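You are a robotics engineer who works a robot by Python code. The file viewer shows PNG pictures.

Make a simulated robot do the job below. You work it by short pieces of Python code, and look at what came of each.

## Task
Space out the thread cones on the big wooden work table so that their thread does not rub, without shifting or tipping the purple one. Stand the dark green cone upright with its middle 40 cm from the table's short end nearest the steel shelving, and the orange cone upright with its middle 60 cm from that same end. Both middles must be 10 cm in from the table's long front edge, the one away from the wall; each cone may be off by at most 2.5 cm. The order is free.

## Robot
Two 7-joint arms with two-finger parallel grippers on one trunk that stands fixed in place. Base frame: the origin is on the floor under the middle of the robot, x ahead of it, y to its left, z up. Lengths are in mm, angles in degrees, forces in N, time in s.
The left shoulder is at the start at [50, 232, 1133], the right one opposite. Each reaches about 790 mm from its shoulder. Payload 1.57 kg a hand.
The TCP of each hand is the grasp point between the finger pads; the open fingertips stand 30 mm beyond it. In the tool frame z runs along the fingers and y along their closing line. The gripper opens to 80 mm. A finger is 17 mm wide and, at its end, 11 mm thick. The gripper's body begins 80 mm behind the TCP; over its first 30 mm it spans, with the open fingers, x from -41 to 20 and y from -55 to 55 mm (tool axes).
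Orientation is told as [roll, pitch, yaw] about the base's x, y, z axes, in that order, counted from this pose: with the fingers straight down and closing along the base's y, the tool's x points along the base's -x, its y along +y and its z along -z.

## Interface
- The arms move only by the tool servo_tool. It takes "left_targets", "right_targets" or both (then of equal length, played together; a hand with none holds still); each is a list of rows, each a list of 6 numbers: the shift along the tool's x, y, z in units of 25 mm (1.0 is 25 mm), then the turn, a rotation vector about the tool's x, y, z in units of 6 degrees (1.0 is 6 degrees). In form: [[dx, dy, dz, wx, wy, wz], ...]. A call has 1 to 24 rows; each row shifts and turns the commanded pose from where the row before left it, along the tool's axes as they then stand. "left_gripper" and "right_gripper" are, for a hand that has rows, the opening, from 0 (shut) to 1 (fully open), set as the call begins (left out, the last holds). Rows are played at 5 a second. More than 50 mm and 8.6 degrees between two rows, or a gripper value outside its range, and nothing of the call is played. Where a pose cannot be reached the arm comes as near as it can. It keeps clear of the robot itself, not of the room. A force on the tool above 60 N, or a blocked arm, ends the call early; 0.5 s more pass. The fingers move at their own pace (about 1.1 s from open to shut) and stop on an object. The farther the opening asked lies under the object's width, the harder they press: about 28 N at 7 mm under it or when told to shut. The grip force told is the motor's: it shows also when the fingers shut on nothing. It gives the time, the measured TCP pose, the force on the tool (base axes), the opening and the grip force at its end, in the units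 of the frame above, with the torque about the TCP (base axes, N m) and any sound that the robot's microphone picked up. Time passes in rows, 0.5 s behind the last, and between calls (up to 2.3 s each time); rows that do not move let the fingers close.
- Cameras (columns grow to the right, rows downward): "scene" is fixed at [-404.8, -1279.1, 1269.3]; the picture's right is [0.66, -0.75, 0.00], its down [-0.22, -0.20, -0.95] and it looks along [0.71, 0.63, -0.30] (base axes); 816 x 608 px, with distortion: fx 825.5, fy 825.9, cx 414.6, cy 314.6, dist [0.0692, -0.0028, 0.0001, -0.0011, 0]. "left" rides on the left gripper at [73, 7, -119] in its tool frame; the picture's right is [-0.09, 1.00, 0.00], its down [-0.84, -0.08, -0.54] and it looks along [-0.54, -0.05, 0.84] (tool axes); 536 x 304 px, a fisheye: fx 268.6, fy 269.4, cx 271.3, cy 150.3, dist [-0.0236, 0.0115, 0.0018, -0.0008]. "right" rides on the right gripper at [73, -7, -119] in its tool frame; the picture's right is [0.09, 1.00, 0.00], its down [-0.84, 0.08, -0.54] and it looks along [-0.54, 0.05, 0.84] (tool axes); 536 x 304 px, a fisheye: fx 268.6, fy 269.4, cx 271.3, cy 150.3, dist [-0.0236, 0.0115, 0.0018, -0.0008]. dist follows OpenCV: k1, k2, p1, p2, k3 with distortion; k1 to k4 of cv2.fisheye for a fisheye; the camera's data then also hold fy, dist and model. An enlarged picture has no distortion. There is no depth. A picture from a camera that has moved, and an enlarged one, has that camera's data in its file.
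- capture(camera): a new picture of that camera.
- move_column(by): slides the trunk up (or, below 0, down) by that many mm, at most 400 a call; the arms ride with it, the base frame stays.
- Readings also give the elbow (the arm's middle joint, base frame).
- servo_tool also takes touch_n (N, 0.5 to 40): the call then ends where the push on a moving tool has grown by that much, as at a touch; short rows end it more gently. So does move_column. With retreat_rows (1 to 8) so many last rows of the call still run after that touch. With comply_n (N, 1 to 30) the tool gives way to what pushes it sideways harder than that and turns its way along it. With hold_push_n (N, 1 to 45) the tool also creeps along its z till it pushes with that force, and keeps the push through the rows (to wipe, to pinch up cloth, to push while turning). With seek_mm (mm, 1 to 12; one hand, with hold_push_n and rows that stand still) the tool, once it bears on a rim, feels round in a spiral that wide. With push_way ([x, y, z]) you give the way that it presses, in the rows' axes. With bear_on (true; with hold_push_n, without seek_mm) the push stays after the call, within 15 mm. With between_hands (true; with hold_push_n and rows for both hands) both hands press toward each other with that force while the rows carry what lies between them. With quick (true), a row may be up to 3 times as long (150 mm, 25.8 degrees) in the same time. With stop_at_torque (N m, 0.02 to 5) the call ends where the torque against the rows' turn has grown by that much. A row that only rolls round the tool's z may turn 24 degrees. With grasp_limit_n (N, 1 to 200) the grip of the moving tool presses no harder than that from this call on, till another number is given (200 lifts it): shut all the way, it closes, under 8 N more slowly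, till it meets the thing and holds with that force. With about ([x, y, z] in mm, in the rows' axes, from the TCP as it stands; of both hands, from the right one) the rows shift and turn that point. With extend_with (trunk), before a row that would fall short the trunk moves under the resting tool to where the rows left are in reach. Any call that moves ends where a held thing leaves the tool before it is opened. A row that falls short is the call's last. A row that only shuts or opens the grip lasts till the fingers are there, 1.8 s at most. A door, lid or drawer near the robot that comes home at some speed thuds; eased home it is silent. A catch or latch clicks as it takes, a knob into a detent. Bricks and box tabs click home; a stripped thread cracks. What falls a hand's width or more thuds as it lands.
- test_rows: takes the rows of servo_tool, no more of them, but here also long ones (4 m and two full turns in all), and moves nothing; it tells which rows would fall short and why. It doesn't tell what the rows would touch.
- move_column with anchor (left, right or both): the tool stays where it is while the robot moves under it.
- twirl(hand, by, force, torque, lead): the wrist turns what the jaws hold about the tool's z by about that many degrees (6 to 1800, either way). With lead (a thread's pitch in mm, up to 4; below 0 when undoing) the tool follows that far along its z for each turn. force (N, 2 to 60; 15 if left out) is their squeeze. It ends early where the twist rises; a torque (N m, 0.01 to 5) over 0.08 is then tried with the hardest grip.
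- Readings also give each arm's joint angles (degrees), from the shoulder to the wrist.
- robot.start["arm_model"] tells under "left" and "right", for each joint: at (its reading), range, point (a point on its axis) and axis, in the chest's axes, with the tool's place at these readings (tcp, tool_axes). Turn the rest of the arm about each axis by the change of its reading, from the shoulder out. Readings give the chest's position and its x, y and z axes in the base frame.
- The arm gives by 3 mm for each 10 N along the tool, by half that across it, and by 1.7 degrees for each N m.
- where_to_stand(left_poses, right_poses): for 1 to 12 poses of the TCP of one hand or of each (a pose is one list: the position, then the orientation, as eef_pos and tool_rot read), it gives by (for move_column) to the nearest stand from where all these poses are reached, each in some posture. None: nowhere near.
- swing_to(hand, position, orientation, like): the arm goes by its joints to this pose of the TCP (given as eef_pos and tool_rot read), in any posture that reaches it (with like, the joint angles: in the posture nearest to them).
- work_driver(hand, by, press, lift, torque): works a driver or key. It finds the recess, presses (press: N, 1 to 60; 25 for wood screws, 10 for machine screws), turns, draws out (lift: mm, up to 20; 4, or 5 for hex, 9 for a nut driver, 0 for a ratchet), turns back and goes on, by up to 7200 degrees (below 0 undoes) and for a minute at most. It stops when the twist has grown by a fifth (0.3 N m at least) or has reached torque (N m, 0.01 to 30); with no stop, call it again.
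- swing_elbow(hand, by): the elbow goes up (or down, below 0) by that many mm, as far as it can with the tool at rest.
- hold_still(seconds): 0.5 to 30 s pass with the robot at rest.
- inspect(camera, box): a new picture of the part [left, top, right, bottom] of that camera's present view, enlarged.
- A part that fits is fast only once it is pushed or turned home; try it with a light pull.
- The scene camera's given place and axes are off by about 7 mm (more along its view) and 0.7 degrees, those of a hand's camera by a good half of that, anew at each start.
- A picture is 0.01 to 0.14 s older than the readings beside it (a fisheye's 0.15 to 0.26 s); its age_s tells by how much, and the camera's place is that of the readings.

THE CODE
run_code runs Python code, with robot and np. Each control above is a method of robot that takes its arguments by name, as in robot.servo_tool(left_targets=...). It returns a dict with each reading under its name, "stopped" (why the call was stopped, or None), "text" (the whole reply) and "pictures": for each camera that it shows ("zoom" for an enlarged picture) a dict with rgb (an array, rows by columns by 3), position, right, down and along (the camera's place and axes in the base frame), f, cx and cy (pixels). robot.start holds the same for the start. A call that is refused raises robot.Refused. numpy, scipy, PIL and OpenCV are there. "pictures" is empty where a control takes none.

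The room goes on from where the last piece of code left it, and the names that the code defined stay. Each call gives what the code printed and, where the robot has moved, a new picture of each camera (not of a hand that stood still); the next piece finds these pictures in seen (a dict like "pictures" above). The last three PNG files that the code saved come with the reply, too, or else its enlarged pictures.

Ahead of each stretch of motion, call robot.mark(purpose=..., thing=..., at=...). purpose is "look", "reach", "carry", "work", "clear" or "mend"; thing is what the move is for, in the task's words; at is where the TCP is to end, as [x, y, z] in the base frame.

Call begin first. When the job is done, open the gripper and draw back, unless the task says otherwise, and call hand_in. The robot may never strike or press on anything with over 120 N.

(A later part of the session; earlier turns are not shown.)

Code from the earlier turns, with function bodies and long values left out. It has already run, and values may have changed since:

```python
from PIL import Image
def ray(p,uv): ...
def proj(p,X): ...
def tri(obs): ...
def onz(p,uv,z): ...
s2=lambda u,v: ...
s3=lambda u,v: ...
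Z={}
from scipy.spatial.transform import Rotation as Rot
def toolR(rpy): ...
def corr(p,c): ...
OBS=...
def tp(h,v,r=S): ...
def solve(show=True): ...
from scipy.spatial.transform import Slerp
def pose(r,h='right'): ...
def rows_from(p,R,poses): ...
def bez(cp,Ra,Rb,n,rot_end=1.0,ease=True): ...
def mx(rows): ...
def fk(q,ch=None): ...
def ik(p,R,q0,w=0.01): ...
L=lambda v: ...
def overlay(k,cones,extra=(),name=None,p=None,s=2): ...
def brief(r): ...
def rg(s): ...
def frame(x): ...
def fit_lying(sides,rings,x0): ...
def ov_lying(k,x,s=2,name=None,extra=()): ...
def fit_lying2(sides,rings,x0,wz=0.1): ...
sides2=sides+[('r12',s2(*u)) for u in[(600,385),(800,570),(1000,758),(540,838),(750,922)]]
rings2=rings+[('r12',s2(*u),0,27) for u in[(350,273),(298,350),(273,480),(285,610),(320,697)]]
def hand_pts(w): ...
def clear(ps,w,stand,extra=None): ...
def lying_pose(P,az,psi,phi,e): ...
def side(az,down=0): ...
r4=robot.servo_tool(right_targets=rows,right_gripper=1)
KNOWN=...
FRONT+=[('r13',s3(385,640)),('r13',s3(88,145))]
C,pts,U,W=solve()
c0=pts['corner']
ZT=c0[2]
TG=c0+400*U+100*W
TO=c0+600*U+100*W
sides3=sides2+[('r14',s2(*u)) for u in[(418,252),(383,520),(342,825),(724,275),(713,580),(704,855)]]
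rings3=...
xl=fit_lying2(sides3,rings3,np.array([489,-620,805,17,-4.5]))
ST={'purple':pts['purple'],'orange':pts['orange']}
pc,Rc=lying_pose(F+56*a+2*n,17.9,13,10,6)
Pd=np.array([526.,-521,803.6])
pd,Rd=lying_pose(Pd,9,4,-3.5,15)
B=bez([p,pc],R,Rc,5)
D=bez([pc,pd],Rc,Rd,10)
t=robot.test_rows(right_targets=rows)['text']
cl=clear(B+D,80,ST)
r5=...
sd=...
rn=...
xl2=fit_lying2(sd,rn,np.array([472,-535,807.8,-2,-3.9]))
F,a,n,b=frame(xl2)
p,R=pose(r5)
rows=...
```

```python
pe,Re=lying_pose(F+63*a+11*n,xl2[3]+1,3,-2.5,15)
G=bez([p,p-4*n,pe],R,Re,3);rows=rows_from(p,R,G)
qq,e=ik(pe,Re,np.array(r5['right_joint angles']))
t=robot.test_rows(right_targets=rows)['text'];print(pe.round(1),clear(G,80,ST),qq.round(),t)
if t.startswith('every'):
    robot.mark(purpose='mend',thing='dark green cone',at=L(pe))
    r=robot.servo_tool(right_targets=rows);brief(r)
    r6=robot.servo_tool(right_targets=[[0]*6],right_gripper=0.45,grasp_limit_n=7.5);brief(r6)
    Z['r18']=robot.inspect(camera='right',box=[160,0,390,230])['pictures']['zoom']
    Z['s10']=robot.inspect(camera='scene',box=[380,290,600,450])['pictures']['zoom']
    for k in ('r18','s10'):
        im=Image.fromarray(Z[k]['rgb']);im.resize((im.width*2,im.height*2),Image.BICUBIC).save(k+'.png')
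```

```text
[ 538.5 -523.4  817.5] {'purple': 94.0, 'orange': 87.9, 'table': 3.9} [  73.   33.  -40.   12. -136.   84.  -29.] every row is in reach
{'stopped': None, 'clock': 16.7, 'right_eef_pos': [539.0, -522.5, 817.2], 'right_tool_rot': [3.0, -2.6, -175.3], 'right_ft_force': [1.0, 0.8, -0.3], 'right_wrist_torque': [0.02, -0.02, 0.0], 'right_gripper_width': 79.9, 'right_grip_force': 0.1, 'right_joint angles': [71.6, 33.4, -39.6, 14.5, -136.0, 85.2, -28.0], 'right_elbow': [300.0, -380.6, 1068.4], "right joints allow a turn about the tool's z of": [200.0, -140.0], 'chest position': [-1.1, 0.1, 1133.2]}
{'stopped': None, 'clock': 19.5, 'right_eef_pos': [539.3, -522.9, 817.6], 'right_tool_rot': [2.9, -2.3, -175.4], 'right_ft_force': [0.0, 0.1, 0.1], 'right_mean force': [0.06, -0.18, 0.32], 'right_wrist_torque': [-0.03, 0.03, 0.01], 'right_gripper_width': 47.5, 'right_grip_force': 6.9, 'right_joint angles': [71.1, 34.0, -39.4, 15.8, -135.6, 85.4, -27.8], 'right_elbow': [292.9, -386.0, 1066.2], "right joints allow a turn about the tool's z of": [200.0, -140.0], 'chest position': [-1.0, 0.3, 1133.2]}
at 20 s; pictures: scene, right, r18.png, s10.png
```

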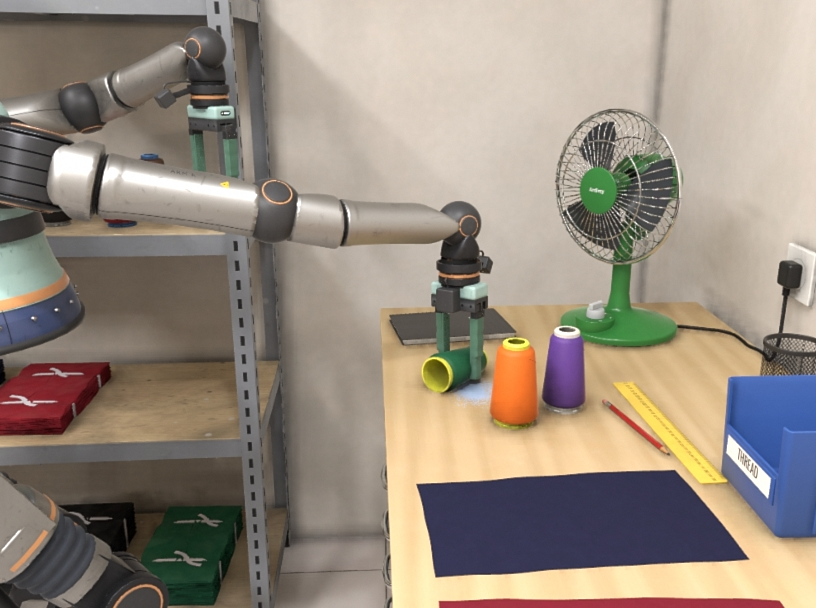

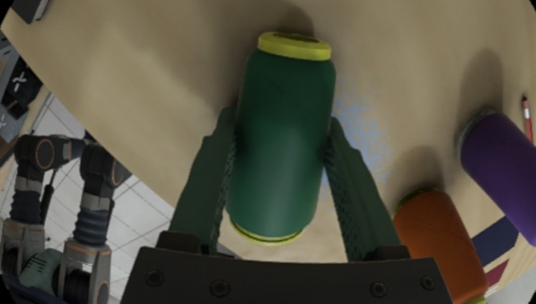

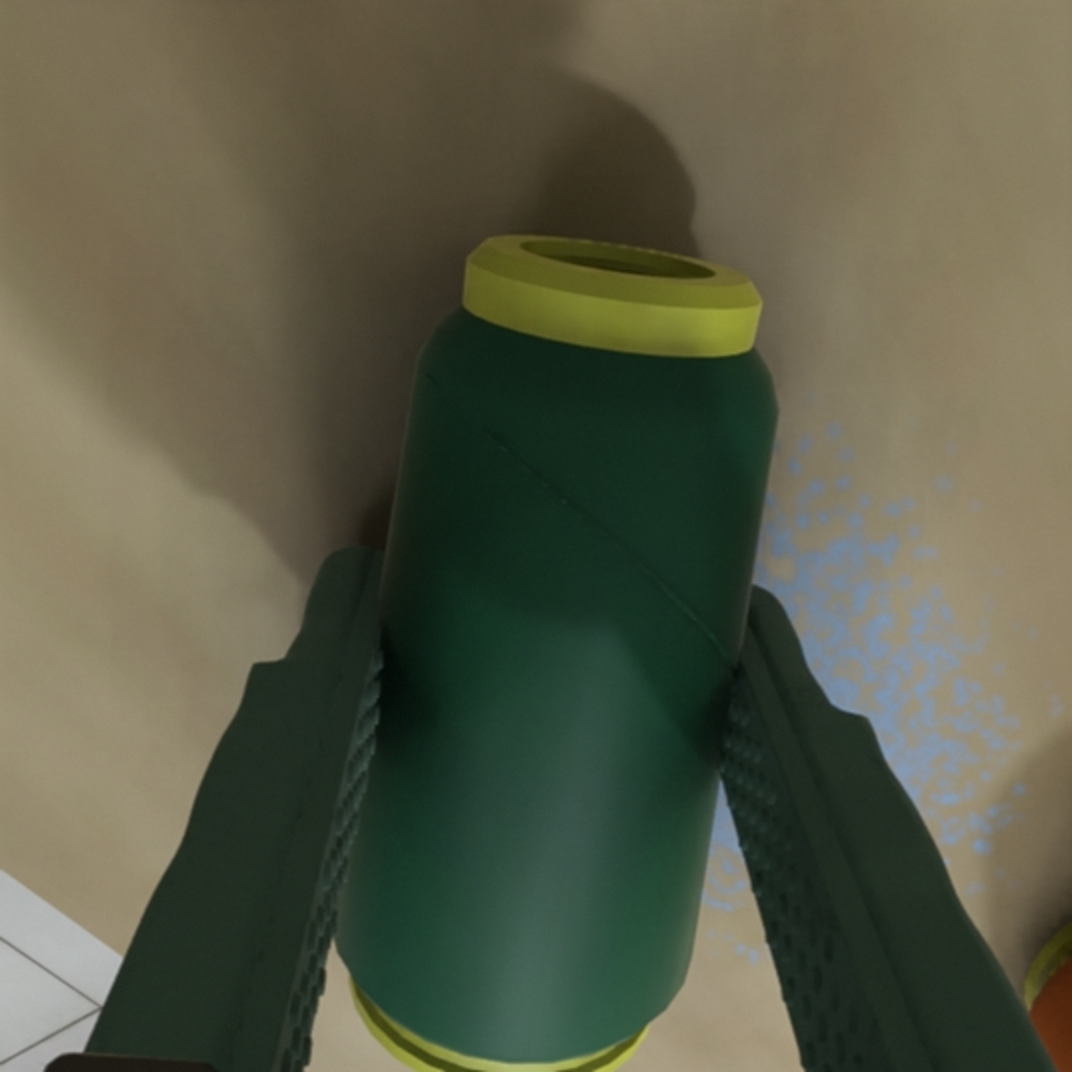

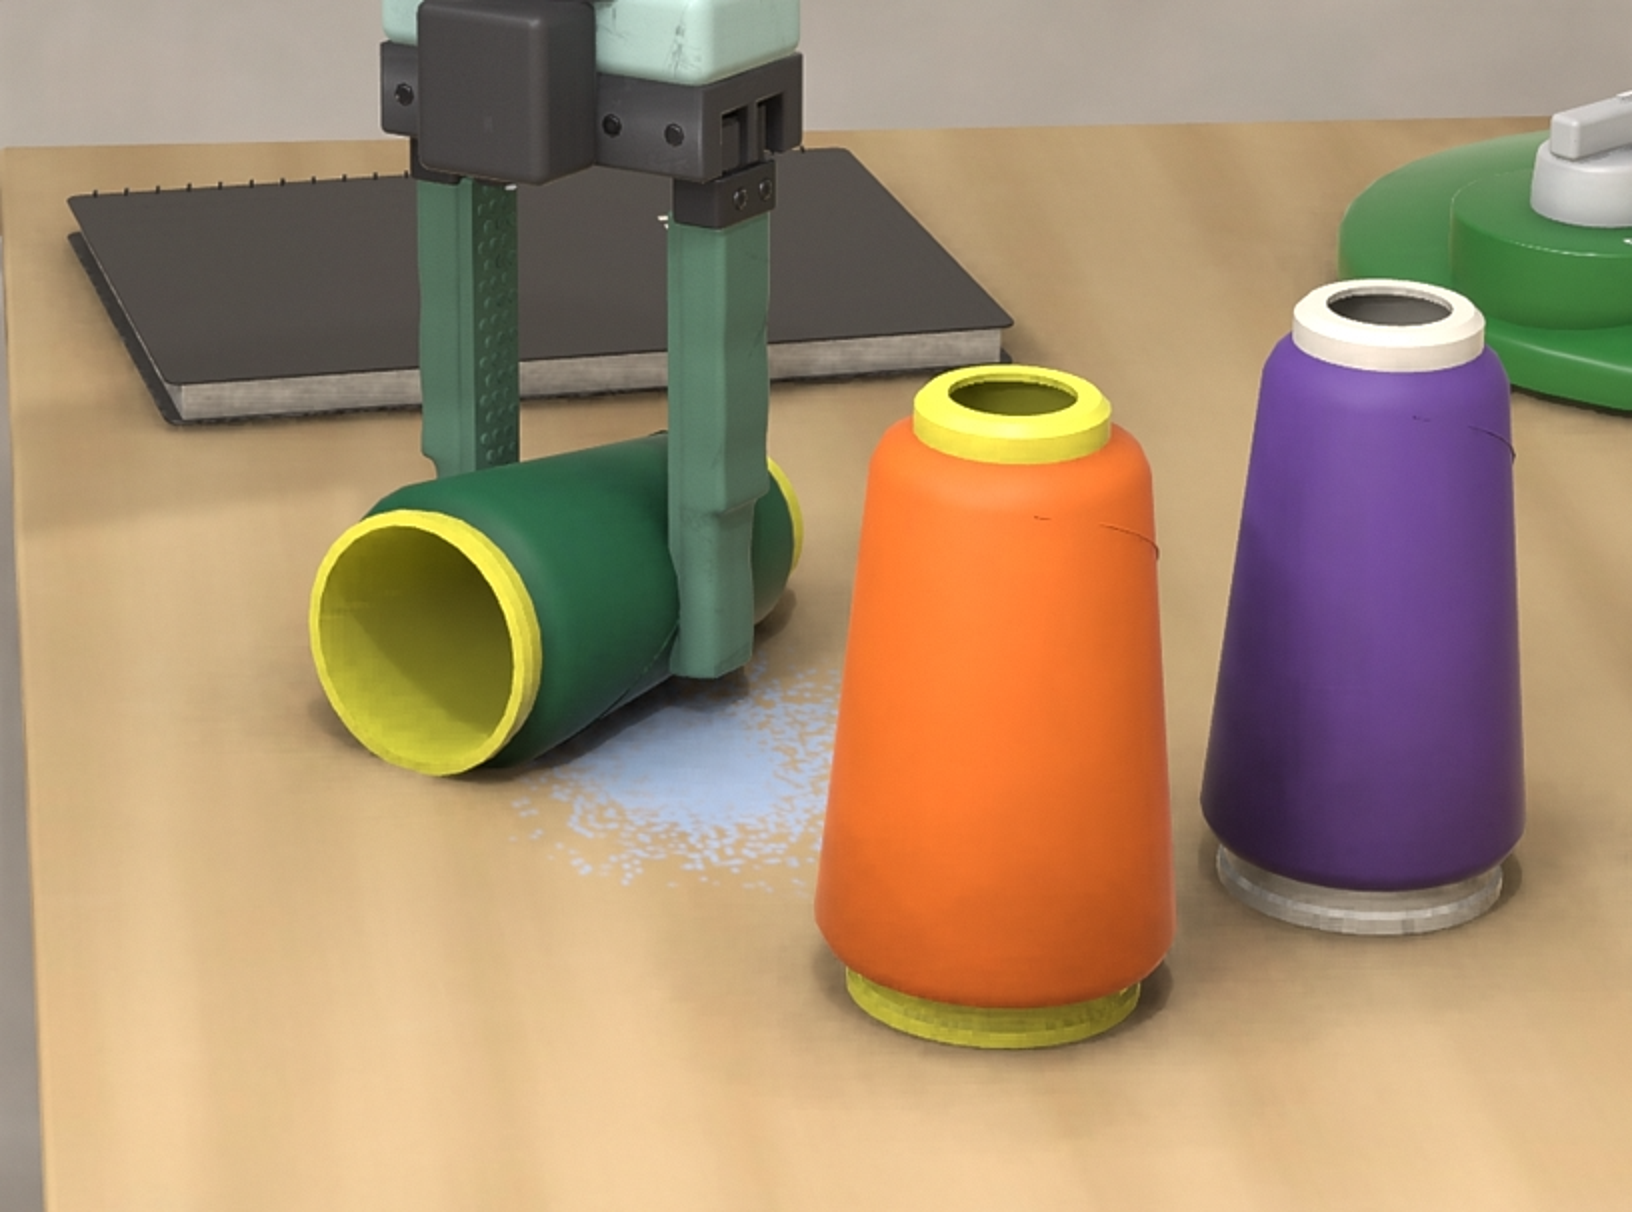

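```python
sd=[('r18',s2(*u)) for u in[(417,372),(381,590),(336,935),(777,420),(745,630),(686,975)]]+[('s10',s2(*u)) for u in[(410,485),(540,458),(650,436),(535,757)]]
rn=[('r18',s2(*u),0,27) for u in[(353,1000),(385,1047),(640,1045)]]+[('r18',s2(*u),116,18) for u in[(466,260),(762,300),(610,298)]]+[('s10',s2(*u),0,27) for u in[(309,620),(337,542),(405,510),(358,742),(435,774),(530,660)]]
xl3=fit_lying2(sd,rn,np.array([475,-529,807.3,4,-4.0]))
F,a,n,b=frame(xl3);p,R=pose(r6)
Ft=R.T@(F-p);at=R.T@a;print('foot in tool',Ft.round(1),'axis in tool',at.round(3))
def upright(R,at,az):
    Ru=side(az);v=Ru@at;ax=np.cross(v,[0,0,1.]);return Rot.from_rotvec(ax/np.linalg.norm(ax)*np.arcsin(np.linalg.norm(ax))).as_matrix()@Ru
def cone_pts(Ft,at,rads=((0,27),(14,27),(102,20),(116,18))):
    e1=np.cross(at,[0,1,0]);e1/=np.linalg.norm(e1);e2=np.cross(at,e1)
    return np.array([Ft+s*at+rad*(np.cos(t)*e1+np.sin(t)*e2) for s,rad in rads for t in np.linspace(0,2*np.pi,24)])
def stand_path(p,R,Ft,at,az,n,h0,h1):
    Ru=upright(R,at,az);pu=np.r_[TG[:2],ZT]-Ru@Ft;CP=cone_pts(Ft,at)
    sl=Slerp([0,1],Rot.from_matrix([R,Ru]));out=[]
    for i in range(1,n+1):
        k=i/n;e=0.8*(3*k*k-2*k**3)+0.2*k;Q=sl(e).as_matrix();x=p+(pu-p)*e
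        h=np.interp(k,[0,.15,.75,1],[h0,14,14,h1]);x[2]=ZT+h-(CP@Q.T)[:,2].min();out.append((x,Q))
    return out,pu,Ru
for az in (5,0,-10):
    E,pu,Ru=stand_path(p,R,Ft,at,az,18,0,6);rows=rows_from(p,R,E+[(pu,Ru)])
    print(az,pu.round(1),mx(rows),clear(E+[(pu,Ru)],80,ST),robot.test_rows(right_targets=rows)['text'])
    qq=np.array(r6['right_joint angles'])
    for pq,Rq in E[2::3]:
        qq,e=ik(pq,Rq,qq);print('    ',pq.round(),qq.round(),round(e,1),fk(qq)[2][3].round())
```

```text
[ 474.9 -528.9  807.3    3.8   -4.6] [-0.1  0.2 -1.1  0.2  0.3 -0.4 -0.7 -0.1  0.3 -0.1  1.3  1.1  0.6  0.6
  0.8  0.7  0.6  0.   0.3  1.1  0.6  1.1  0.  -0.5]
foot in tool [-64.2   0.2  12.9] axis in tool [0.999 0.013 0.04 ]
5 [ 497.7 -519.9  844.2] (np.float64(8.2), np.float64(7.3)) {'purple': 95.2, 'orange': 70.1, 'table': 12.5} every row is in reach
     [ 535. -523.  841.] [  57.   46.  -33.   47. -129.   89.  -18.] 0.0 [ 237. -436. 1033.]
     [ 528. -522.  857.] [  37.   57.  -21.   71. -120.   76.  -11.] 0.0 [ 164. -476. 1012.]
     [ 519. -521.  869.] [   8.   61.    1.   86. -113.   52.  -11.] 0.0 [  88. -490.  996.]
     [ 509. -521.  870.] [  -8.   49.   18.   89. -102.   33.  -33.] 0.0 [  42. -457.  942.]
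     [ 502. -520.  861.] [ -3.  28.  32.  82. -82.  38. -74.] 0.0 [  55. -381.  878.]
     [ 498. -520.  850.] [  3.  21.  38.  74. -72.  46. -94.] 0.0 [  77. -348.  863.]
0 [ 497.8 -518.6  844.2] (np.float64(8.2), np.float64(7.3)) {'purple': 95.3, 'orange': 75.1, 'table': 12.4} every row is in reach
     [ 535. -522.  841.] [  57.   46.  -33.   47. -129.   89.  -17.] 0.0 [ 236. -436. 1032.]
     [ 528. -522.  857.] [  37.   57.  -21.   72. -121.   76.   -8.] 0.0 [ 163. -476. 1012.]
     [ 519. -521.  869.] [   7.   61.    0.   88. -118.   51.   -5.] 0.0 [  86. -490.  995.]
     [ 509. -520.  870.] [ -10.   51.   15.   92. -112.   27.  -19.] 0.0 [  36. -465.  953.]
     [ 502. -519.  861.] [ -5.  28.  29.  86. -86.  30. -69.] 0.0 [  45. -377.  876.]
     [ 498. -519.  850.] [  1.  18.  38.  79. -74.  39. -92.] 0.0 [  70. -334.  857.]
-10 [ 498.2 -515.9  844.2] (np.float64(8.2), np.float64(7.4)) {'purple': 95.3, 'orange': 81.2, 'table': 12.3} every row is in reach
     [ 535. -522.  841.] [  57.   46.  -33.   48. -130.   89.  -15.] 0.0 [ 236. -437. 1031.]
     [ 528. -521.  857.] [  36.   57.  -22.   74. -124.   76.   -4.] 0.0 [ 162. -476. 1012.]
     [ 519. -519.  869.] [   8.   66.   -7.   91. -126.   48.    9.] 0.0 [  85. -499. 1014.]
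     [ 509. -518.  870.] [ -11.   50.   13.   97. -140.   28.    8.] 0.0 [  35. -461.  948.]
     [ 502. -517.  861.] [ -13.   40.   13.   92. -144.    4.    4.] 0.0 [  18. -426.  913.]
     [ 498. -516.  850.] [ -12.   37.   10.   85. -146.  -12.    4.] 0.0 [  20. -414.  903.]
at 20 s; pictures: scene
```

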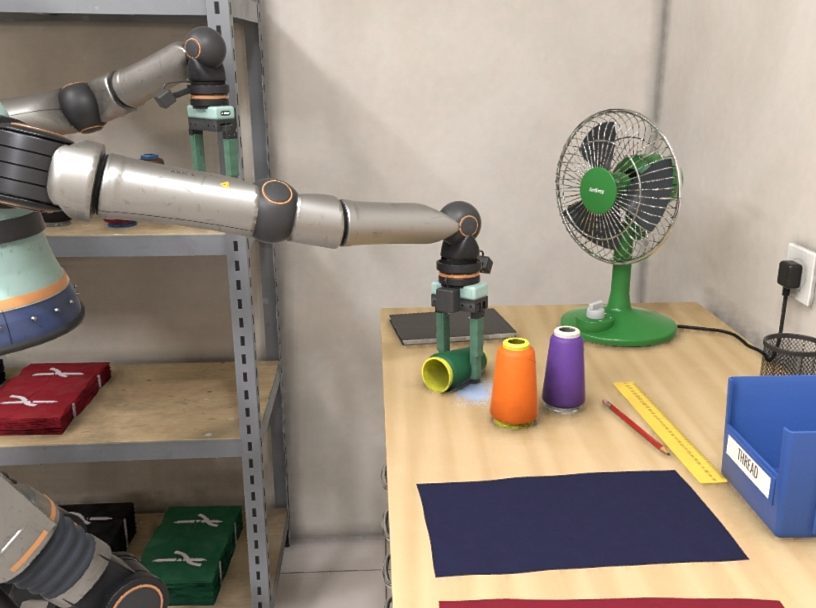

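```python
E,pu,Ru=stand_path(p,R,Ft,at,0,18,0,7)
robot.mark(purpose='mend',thing='dark green cone',at=L(pu))
r7=robot.servo_tool(right_targets=rows_from(p,R,E[:3]),grasp_limit_n=9);brief(r7)
def held(r,Ft,at):
    p,R=pose(r);F=p+R@Ft;a=R@at
    return np.r_[F,np.degrees(np.arctan2(a[1],a[0])),np.degrees(np.arcsin(np.clip(a[2],-1,1)))]
Z['r19']=robot.inspect(camera='right',box=[160,0,390,230])['pictures']['zoom']
Z['s11']=robot.inspect(camera='scene',box=[380,290,600,450])['pictures']['zoom']
ov_lying('r19',held(r7,Ft,at));ov_lying('s11',held(r7,Ft,at))
```

```text
{'stopped': None, 'clock': 20.6, 'right_eef_pos': [536.1, -523.8, 841.6], 'right_tool_rot': [3.2, 6.2, -175.4], 'right_ft_force': [0.0, 0.7, -1.4], 'right_wrist_torque': [0.02, -0.01, -0.01], 'right_gripper_width': 47.5, 'right_grip_force': 7.9, 'right_joint angles': [56.1, 45.1, -29.5, 47.1, -131.8, 89.9, -17.8], 'right_elbow': [237.6, -431.5, 1028.2], "right joints allow a turn about the tool's z of": [200.0, -160.0], 'chest position': [0.1, -0.6, 1133.6]}
at 21 s; pictures: scene, right, r19.png, s11.png
```

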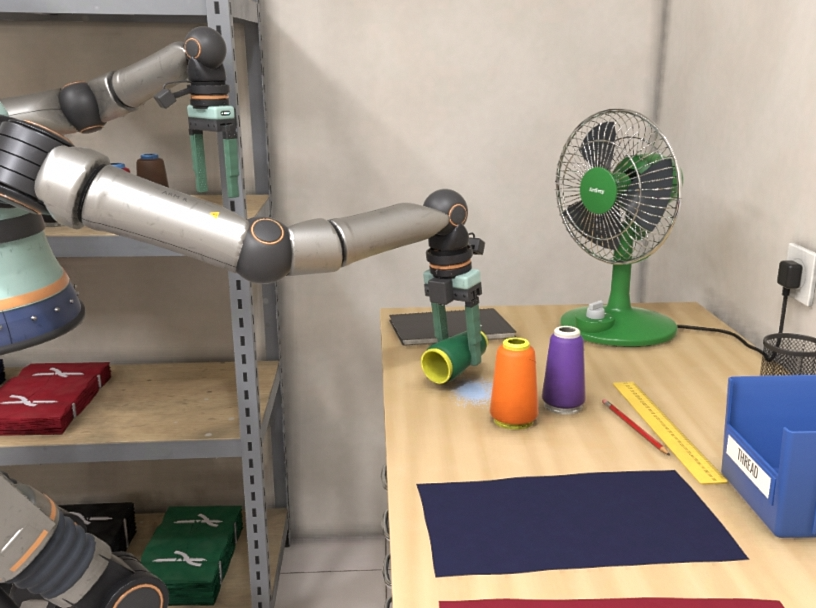

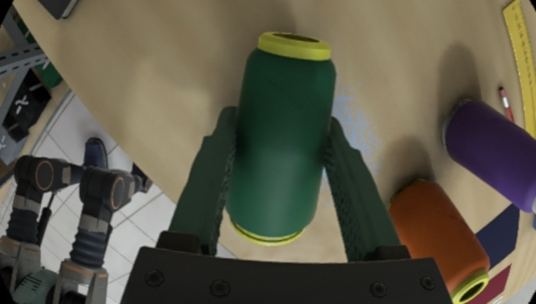

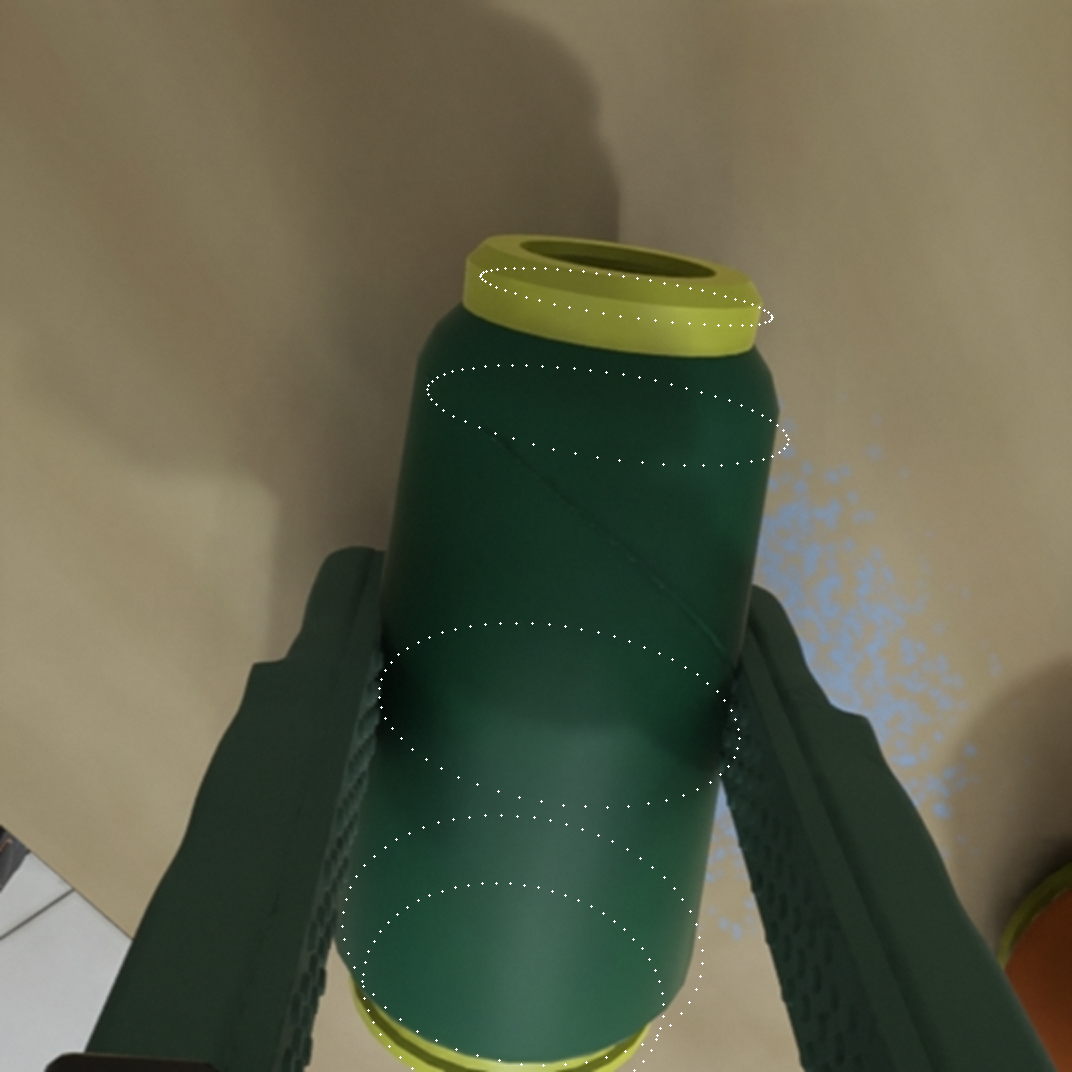

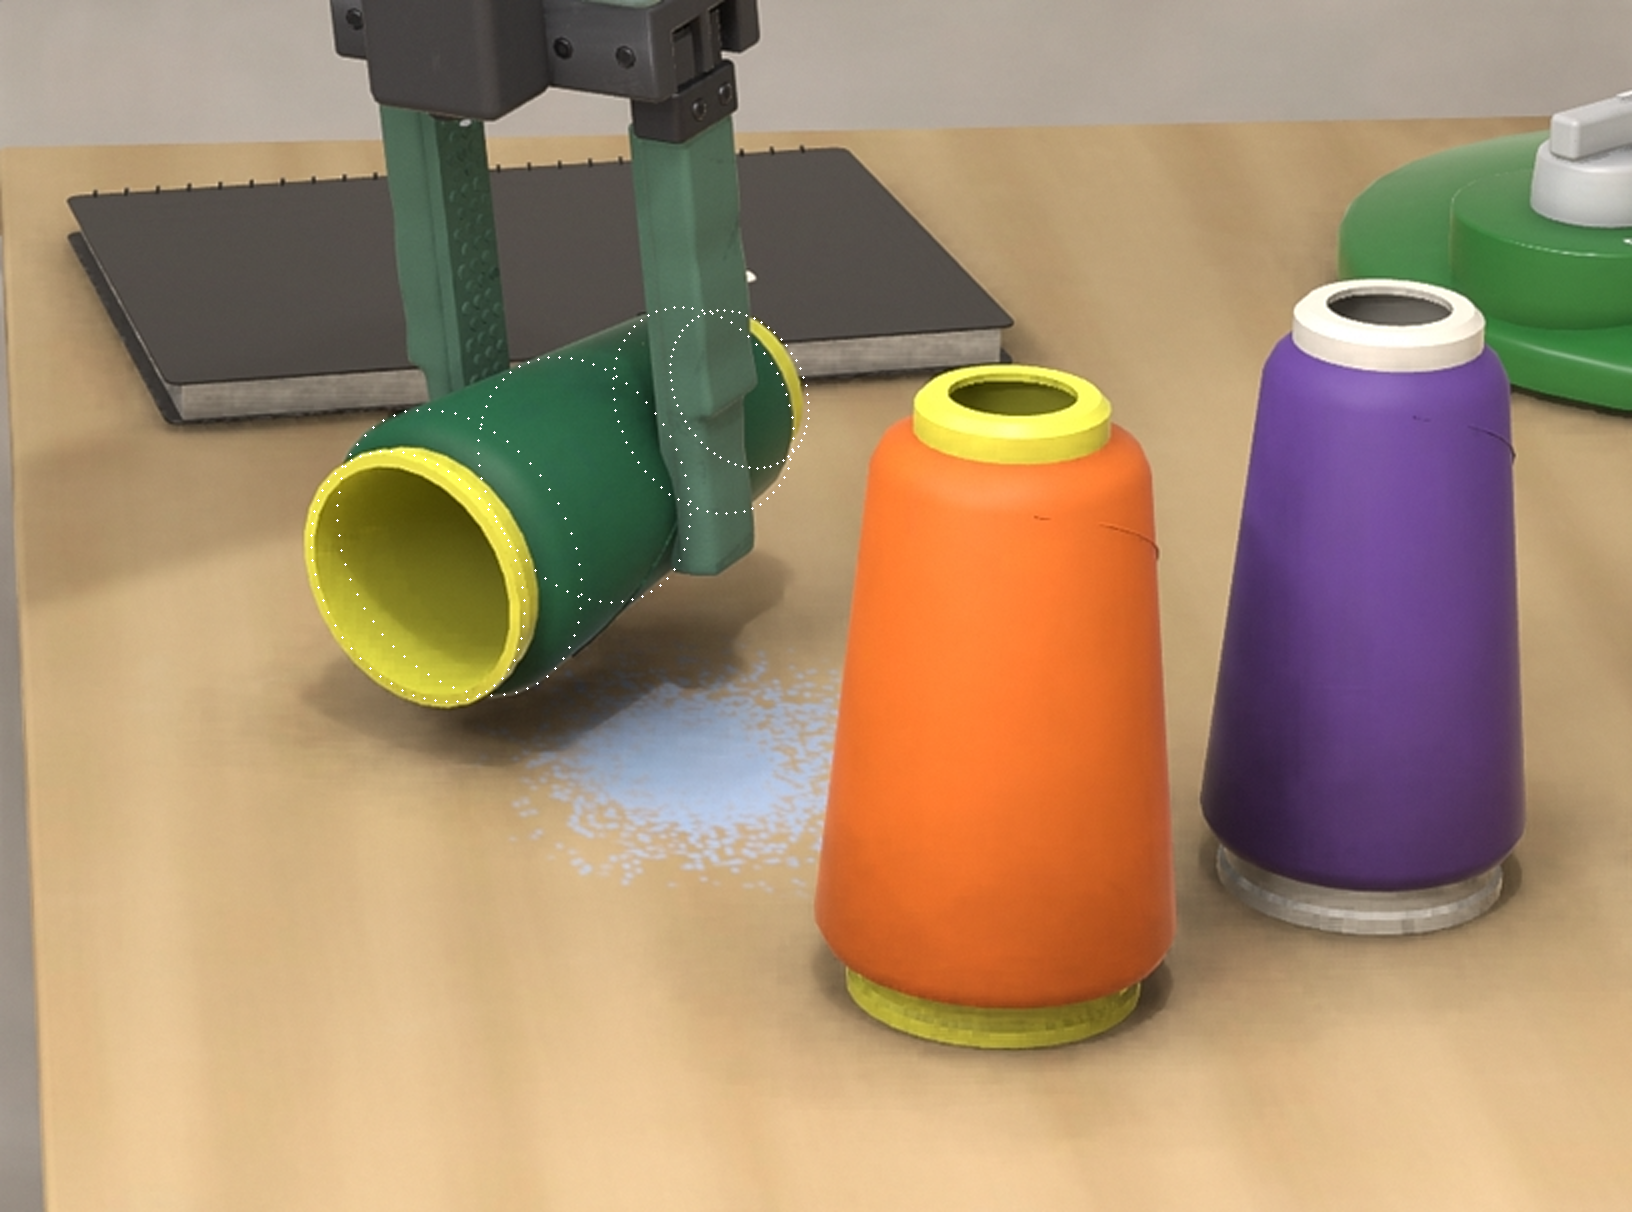

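```python
rows=rows_from(*E[2],E[3:]);t=robot.test_rows(right_targets=rows)['text'];print(t)
if t.startswith('every'):
    robot.mark(purpose='mend',thing='dark green cone',at=L(pu))
    r8=robot.servo_tool(right_targets=rows);brief(r8);print(E[-1][0])
    Z['r20']=robot.inspect(camera='right',box=[160,0,390,230])['pictures']['zoom']
    Z['s12']=robot.inspect(camera='scene',box=[300,260,540,440])['pictures']['zoom']
    print(held(r8,Ft,at).round(1))
    ov_lying('r20',held(r8,Ft,at));ov_lying('s12',held(r8,Ft,at),extra=[TG+[27*np.cos(t),27*np.sin(t),0] for t in np.linspace(0,6.28,16)])
```

```text
every row is in reach
{'stopped': None, 'clock': 24.0, 'right_eef_pos': [497.8, -518.0, 853.4], 'right_tool_rot': [156.9, 87.6, -23.1], 'right_ft_force': [-0.1, 0.0, -1.3], 'right_wrist_torque': [0.02, 0.02, 0.01], 'right_gripper_width': 47.5, 'right_grip_force': 7.4, 'right_joint angles': [-3.0, 22.8, 31.8, 79.9, -64.8, 33.3, -94.6], 'right_elbow': [51.4, -355.3, 865.5], "right joints allow a turn about the tool's z of": [350.0, -80.0], 'chest position': [-0.0, -1.6, 1132.0]}
[ 497.75600047 -518.57287663  851.16077505]
[ 513.2 -519.2  789.8   66.2   89.8]
at 24 s; pictures: scene, right, r20.png, s12.png
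```

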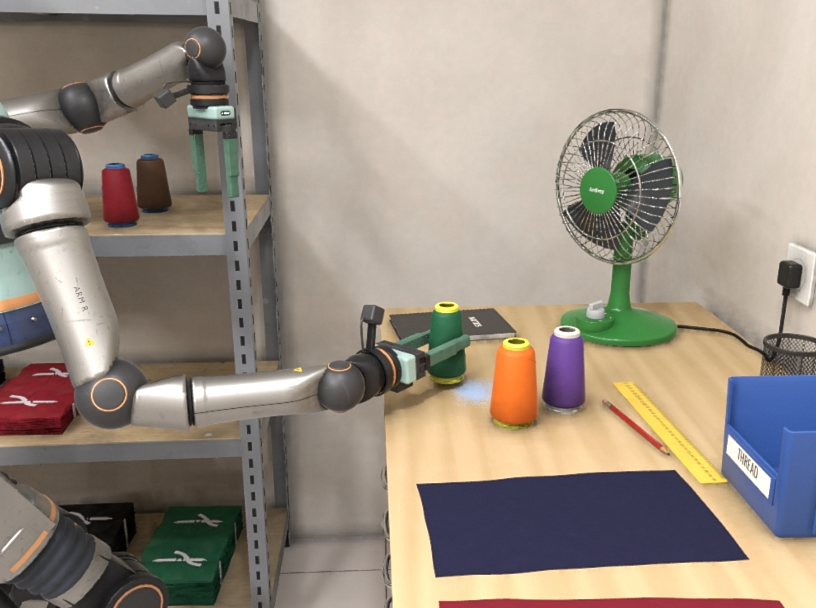

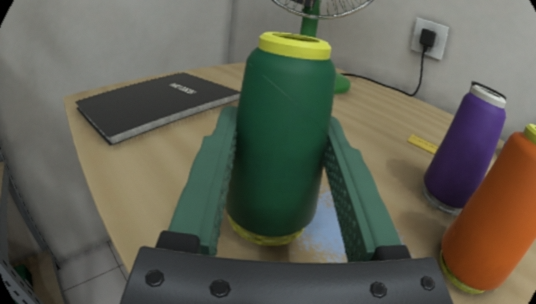

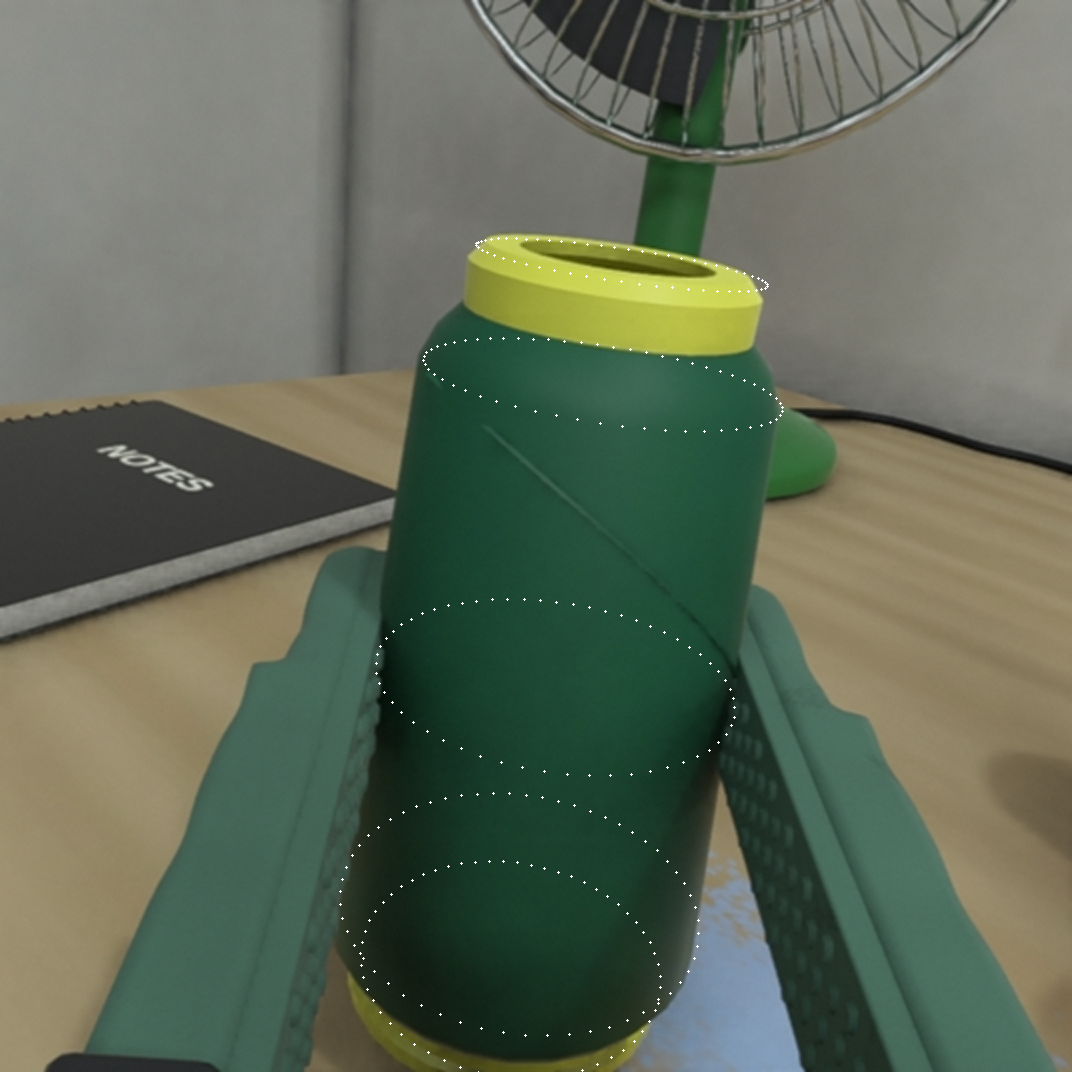

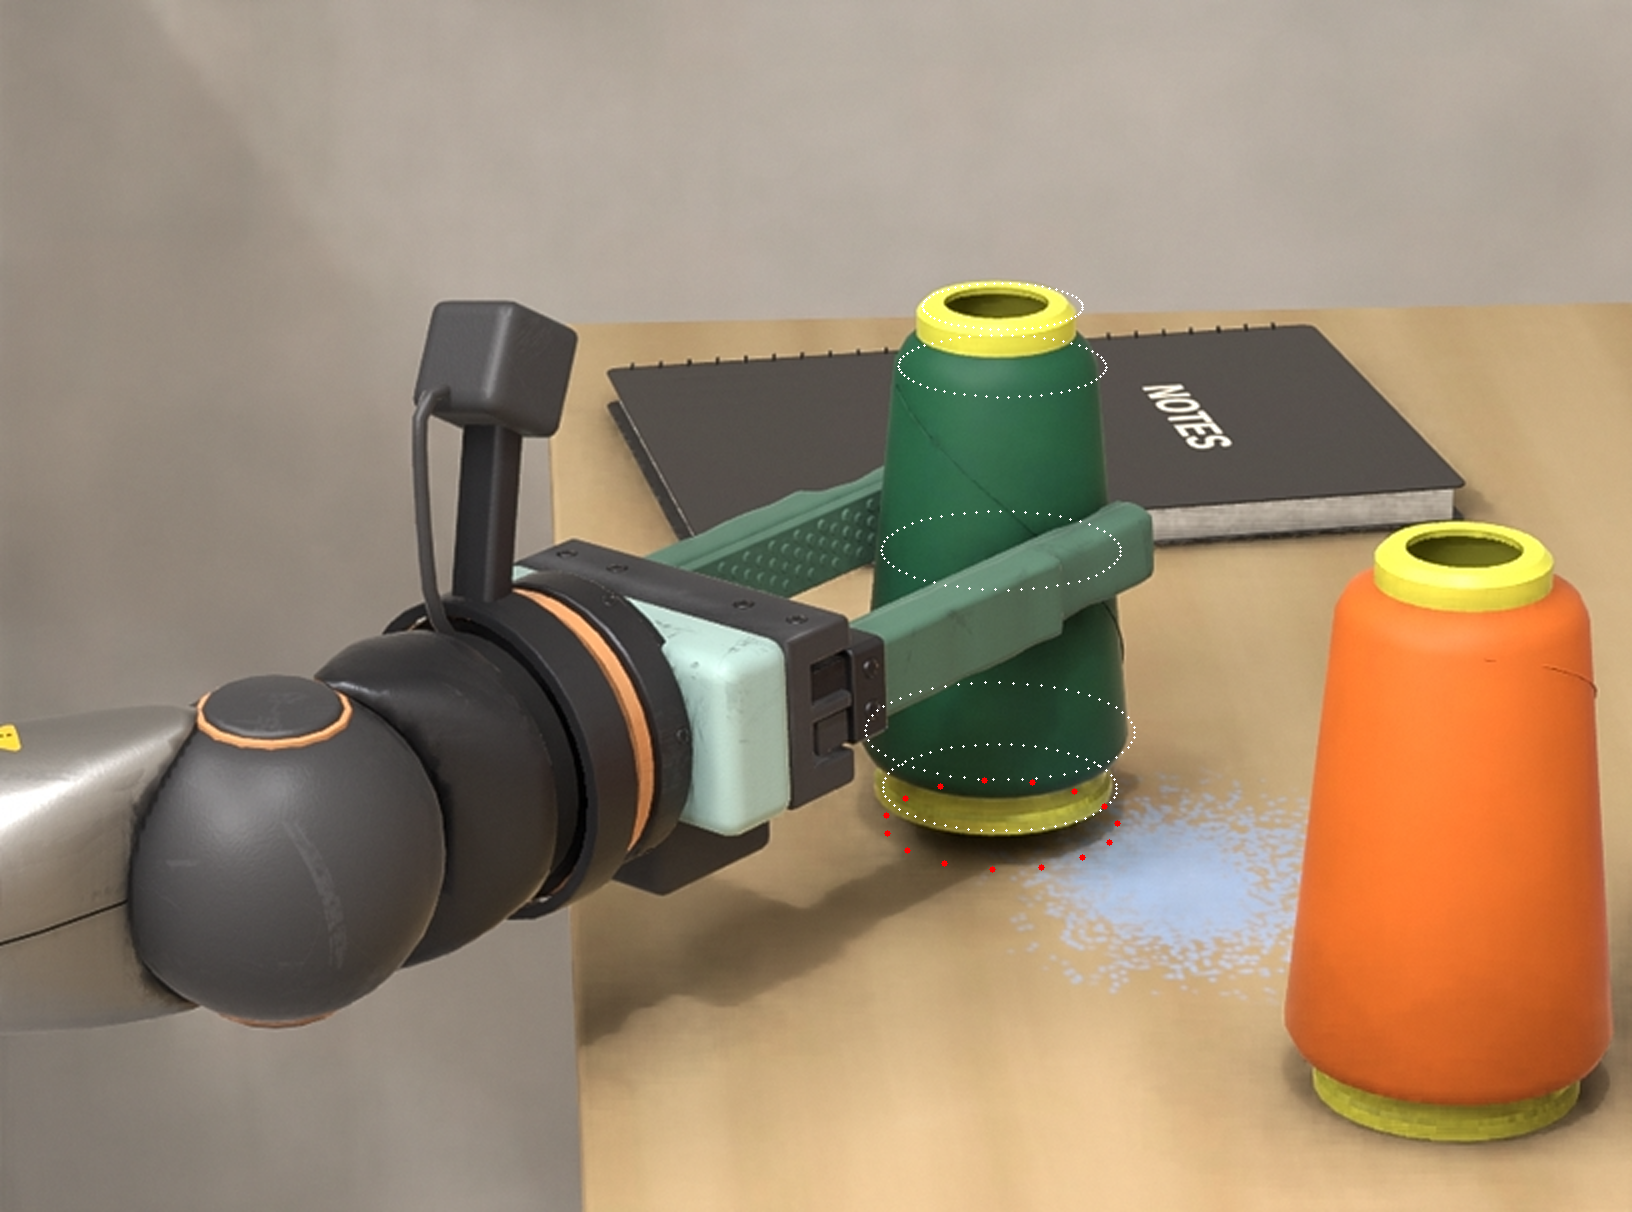

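```python
p,R=pose(r8)
ps=[(p+np.array([1.5,-0.5,0])*min(1,(i+1)/2)-[0,0,d],R) for i,d in enumerate((3,5.5,7.5,9,10,11))]
robot.mark(purpose='carry',thing='dark green cone',at=L(pu))
r9=robot.servo_tool(right_targets=rows_from(p,R,ps),touch_n=2);brief(r9)
print(held(r9,Ft,at).round(1))
Z['s13']=robot.inspect(camera='scene',box=[360,280,540,420])['pictures']['zoom']
ov_lying('s13',held(r9,Ft,at),extra=[TG+[27*np.cos(t),27*np.sin(t),0] for t in np.linspace(0,6.28,16)])
```

```text
{'stopped': "stopped in row 6 (right hand): the force on the tool changed by as much as was asked; the commanded pose now lies on the row's line, as far along as the tool got", 'clock': 25.8, 'right_eef_pos': [499.4, -519.0, 843.0], 'right_tool_rot': [154.5, 87.7, -25.5], 'right_ft_force': [0.2, -0.2, 0.5], 'right_wrist_torque': [0.01, -0.03, 0.01], 'right_gripper_width': 47.5, 'right_grip_force': 7.5, 'right_joint angles': [-1.7, 22.2, 32.3, 77.3, -64.2, 34.7, -97.1], 'right_elbow': [57.9, -353.1, 862.0], "right joints allow a turn about the tool's z of": [350.0, -80.0], 'chest position': [-0.1, -1.5, 1131.9]}
[ 514.6 -520.3  779.3   49.2   89.7]
at 26 s; pictures: scene, right, s13.png
```

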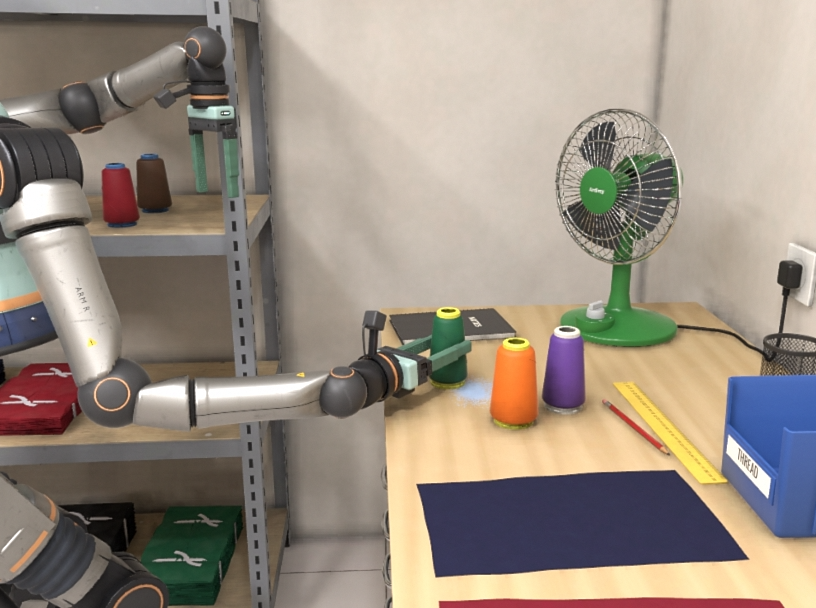

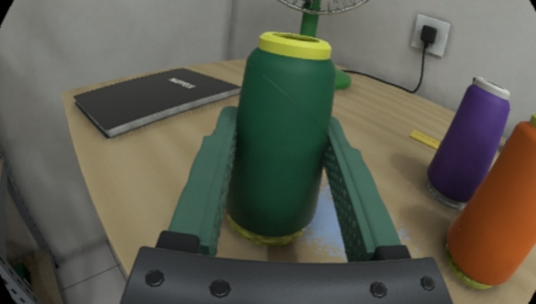

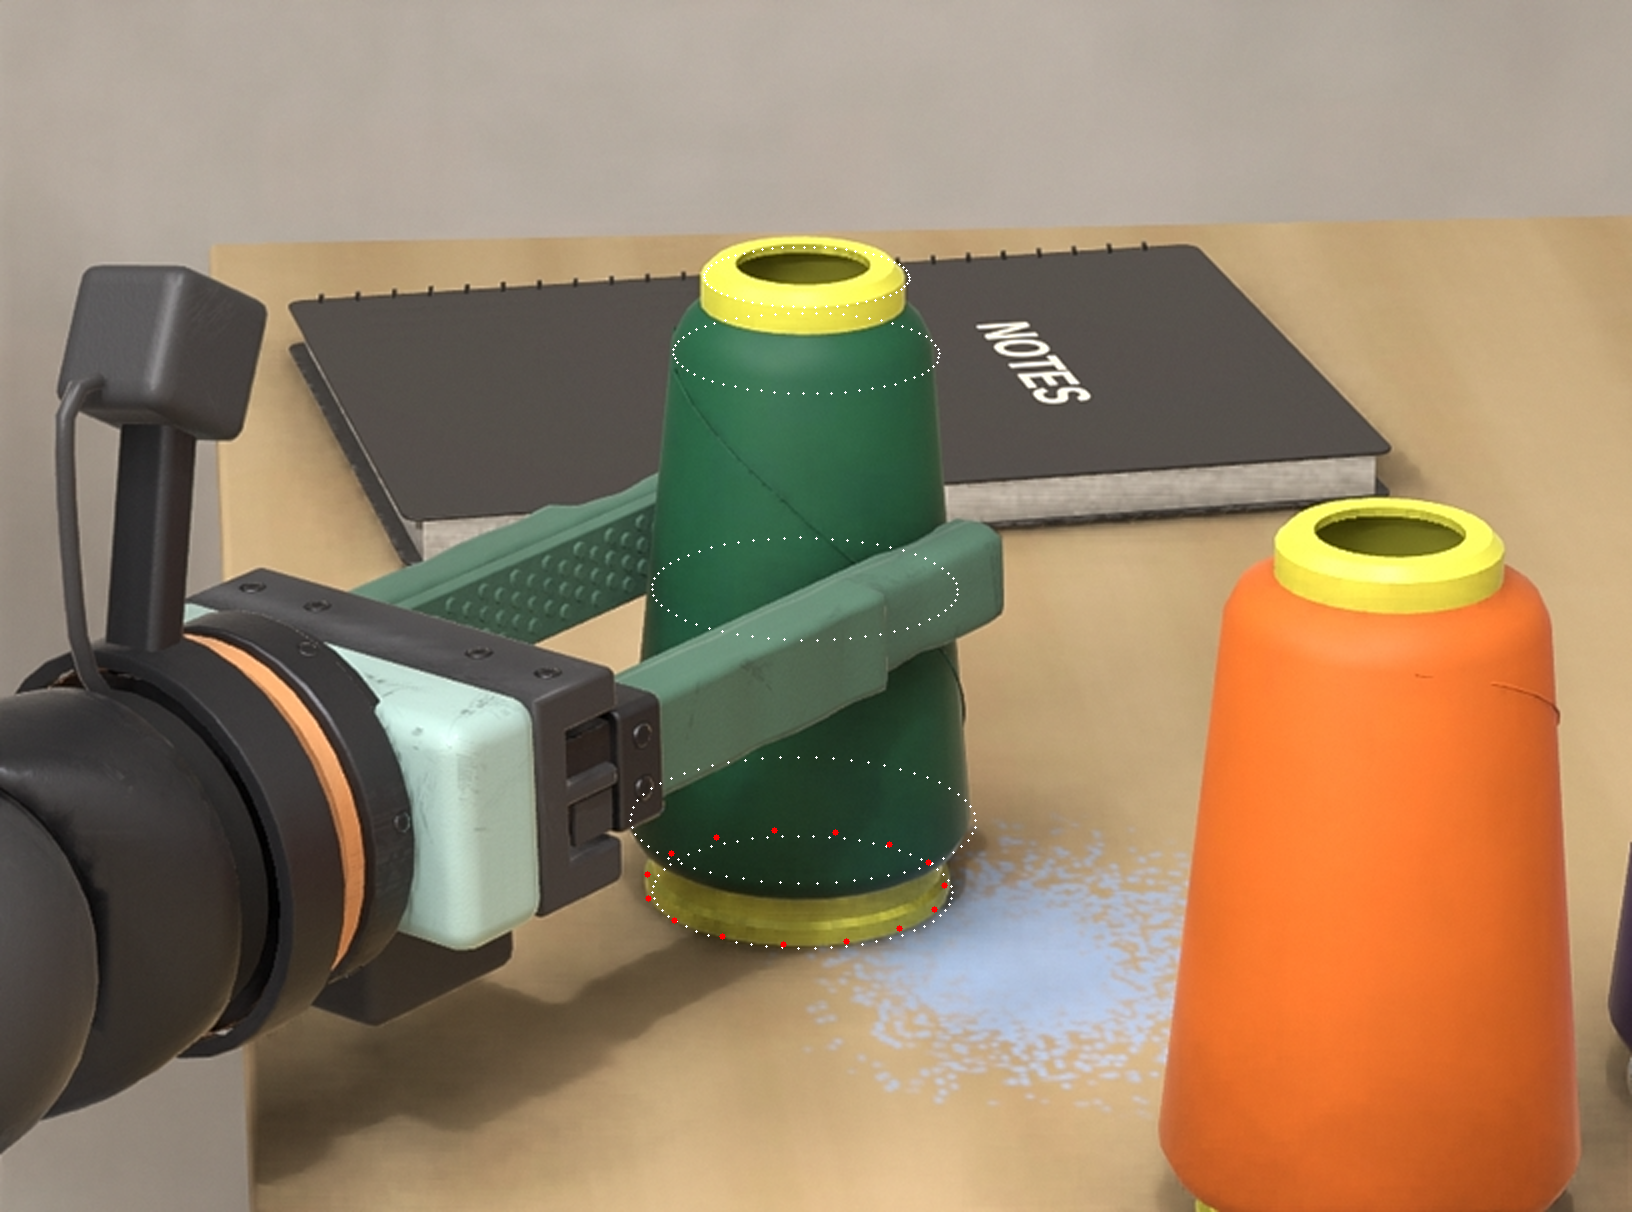

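```python
p,R=pose(r9)
Ro=side(-15);o=np.r_[pts['orange'][:2],ZT+69]-10*Ro[:,2];po=o-75*Ro[:,2]
H=bez([p,p+[-125,0,4],po-55*Ro[:,2],po],R,Ro,12)
H=[(x,Q) for (x,_),Q in zip(H,Slerp([0,1],Rot.from_matrix([R,Ro]))(np.clip((np.arange(1,13)-3)/8,0,1)).as_matrix())]
ST3=dict(ST,green=TG);cl=clear(H,80,ST3)
rows=rows_from(p,R,H);print(cl,mx(rows),[clear([h],80,ST3)['green'] for h in H])
Rt=side(-15);to=np.r_[TO[:2],ZT+69]-10*Rt[:,2]
t=robot.test_rows(right_targets=rows_from(p,R,H+[(o,Ro),(o+[0,0,15],Ro),(to+[0,0,15],Rt),(to,Rt),(to-100*Rt[:,2]+[0,0,30],Rt)]))['text'];print(t)
if t.startswith('every') and min(cl.values())>9:
    robot.mark(purpose='clear',thing='dark green cone',at=L(H[4][0]))
    r=robot.servo_tool(right_targets=[[0]*6],right_gripper=1);brief(r)
    if r['right_gripper_width']>74:
        robot.mark(purpose='reach',thing='orange cone',at=L(o))
        r10=robot.servo_tool(right_targets=rows);brief(r10)
        Z['r21']=robot.inspect(camera='right',box=[160,0,390,230])['pictures']['zoom']
        Z['s14']=robot.inspect(camera='scene',box=[360,280,600,460])['pictures']['zoom']
        cs=[pts['orange'],pts['purple'],TG+[0,0,117.8]]
        overlay('r21',cs[:1],[tp('right',[8.5,y,30],r10) for y in(40,-40)]);overlay('s14',cs)
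```

```text
{'purple': 108.2, 'orange': 38.6, 'green': 9.6, 'table': 17.2} (np.float64(27.2), np.float64(1.9)) [9.9, 9.6, 13.3, 23.0, 38.6, 56.3, 72.9, 88.4, 100.6, 106.4, 105.3, 102.4]
every row is in reach
{'stopped': None, 'clock': 26.6, 'right_eef_pos': [499.4, -519.0, 842.9], 'right_tool_rot': [154.8, 87.7, -25.1], 'right_ft_force': [-0.5, 0.7, 0.6], 'right_mean force': [0.24, -0.18, 0.03], 'right_wrist_torque': [-0.01, -0.02, -0.02], 'right_gripper_width': 80.0, 'right_grip_force': 0.1, 'right_joint angles': [-1.7, 22.2, 32.3, 77.3, -64.1, 34.7, -97.1], 'right_elbow': [57.9, -353.1, 862.0], "right joints allow a turn about the tool's z of": [350.0, -80.0], 'chest position': [-0.1, -1.5, 1131.9]}
{'stopped': None, 'clock': 29.3, 'right_eef_pos': [382.4, -660.0, 849.8], 'right_tool_rot': [-102.7, 89.5, 62.5], 'right_ft_force': [0.2, -0.4, 0.1], 'right_wrist_torque': [-0.02, -0.04, 0.0], 'right_gripper_width': 80.0, 'right_grip_force': 0.0, 'right_joint angles': [-13.1, 27.3, 49.0, 74.5, -58.2, 35.5, -94.5], 'right_elbow': [3.9, -380.4, 880.8], "right joints allow a turn about the tool's z of": [340.0, -80.0], 'chest position': [-0.1, -1.5, 1131.9]}
at 29 s; pictures: scene, right, r21.png, s14.png
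```

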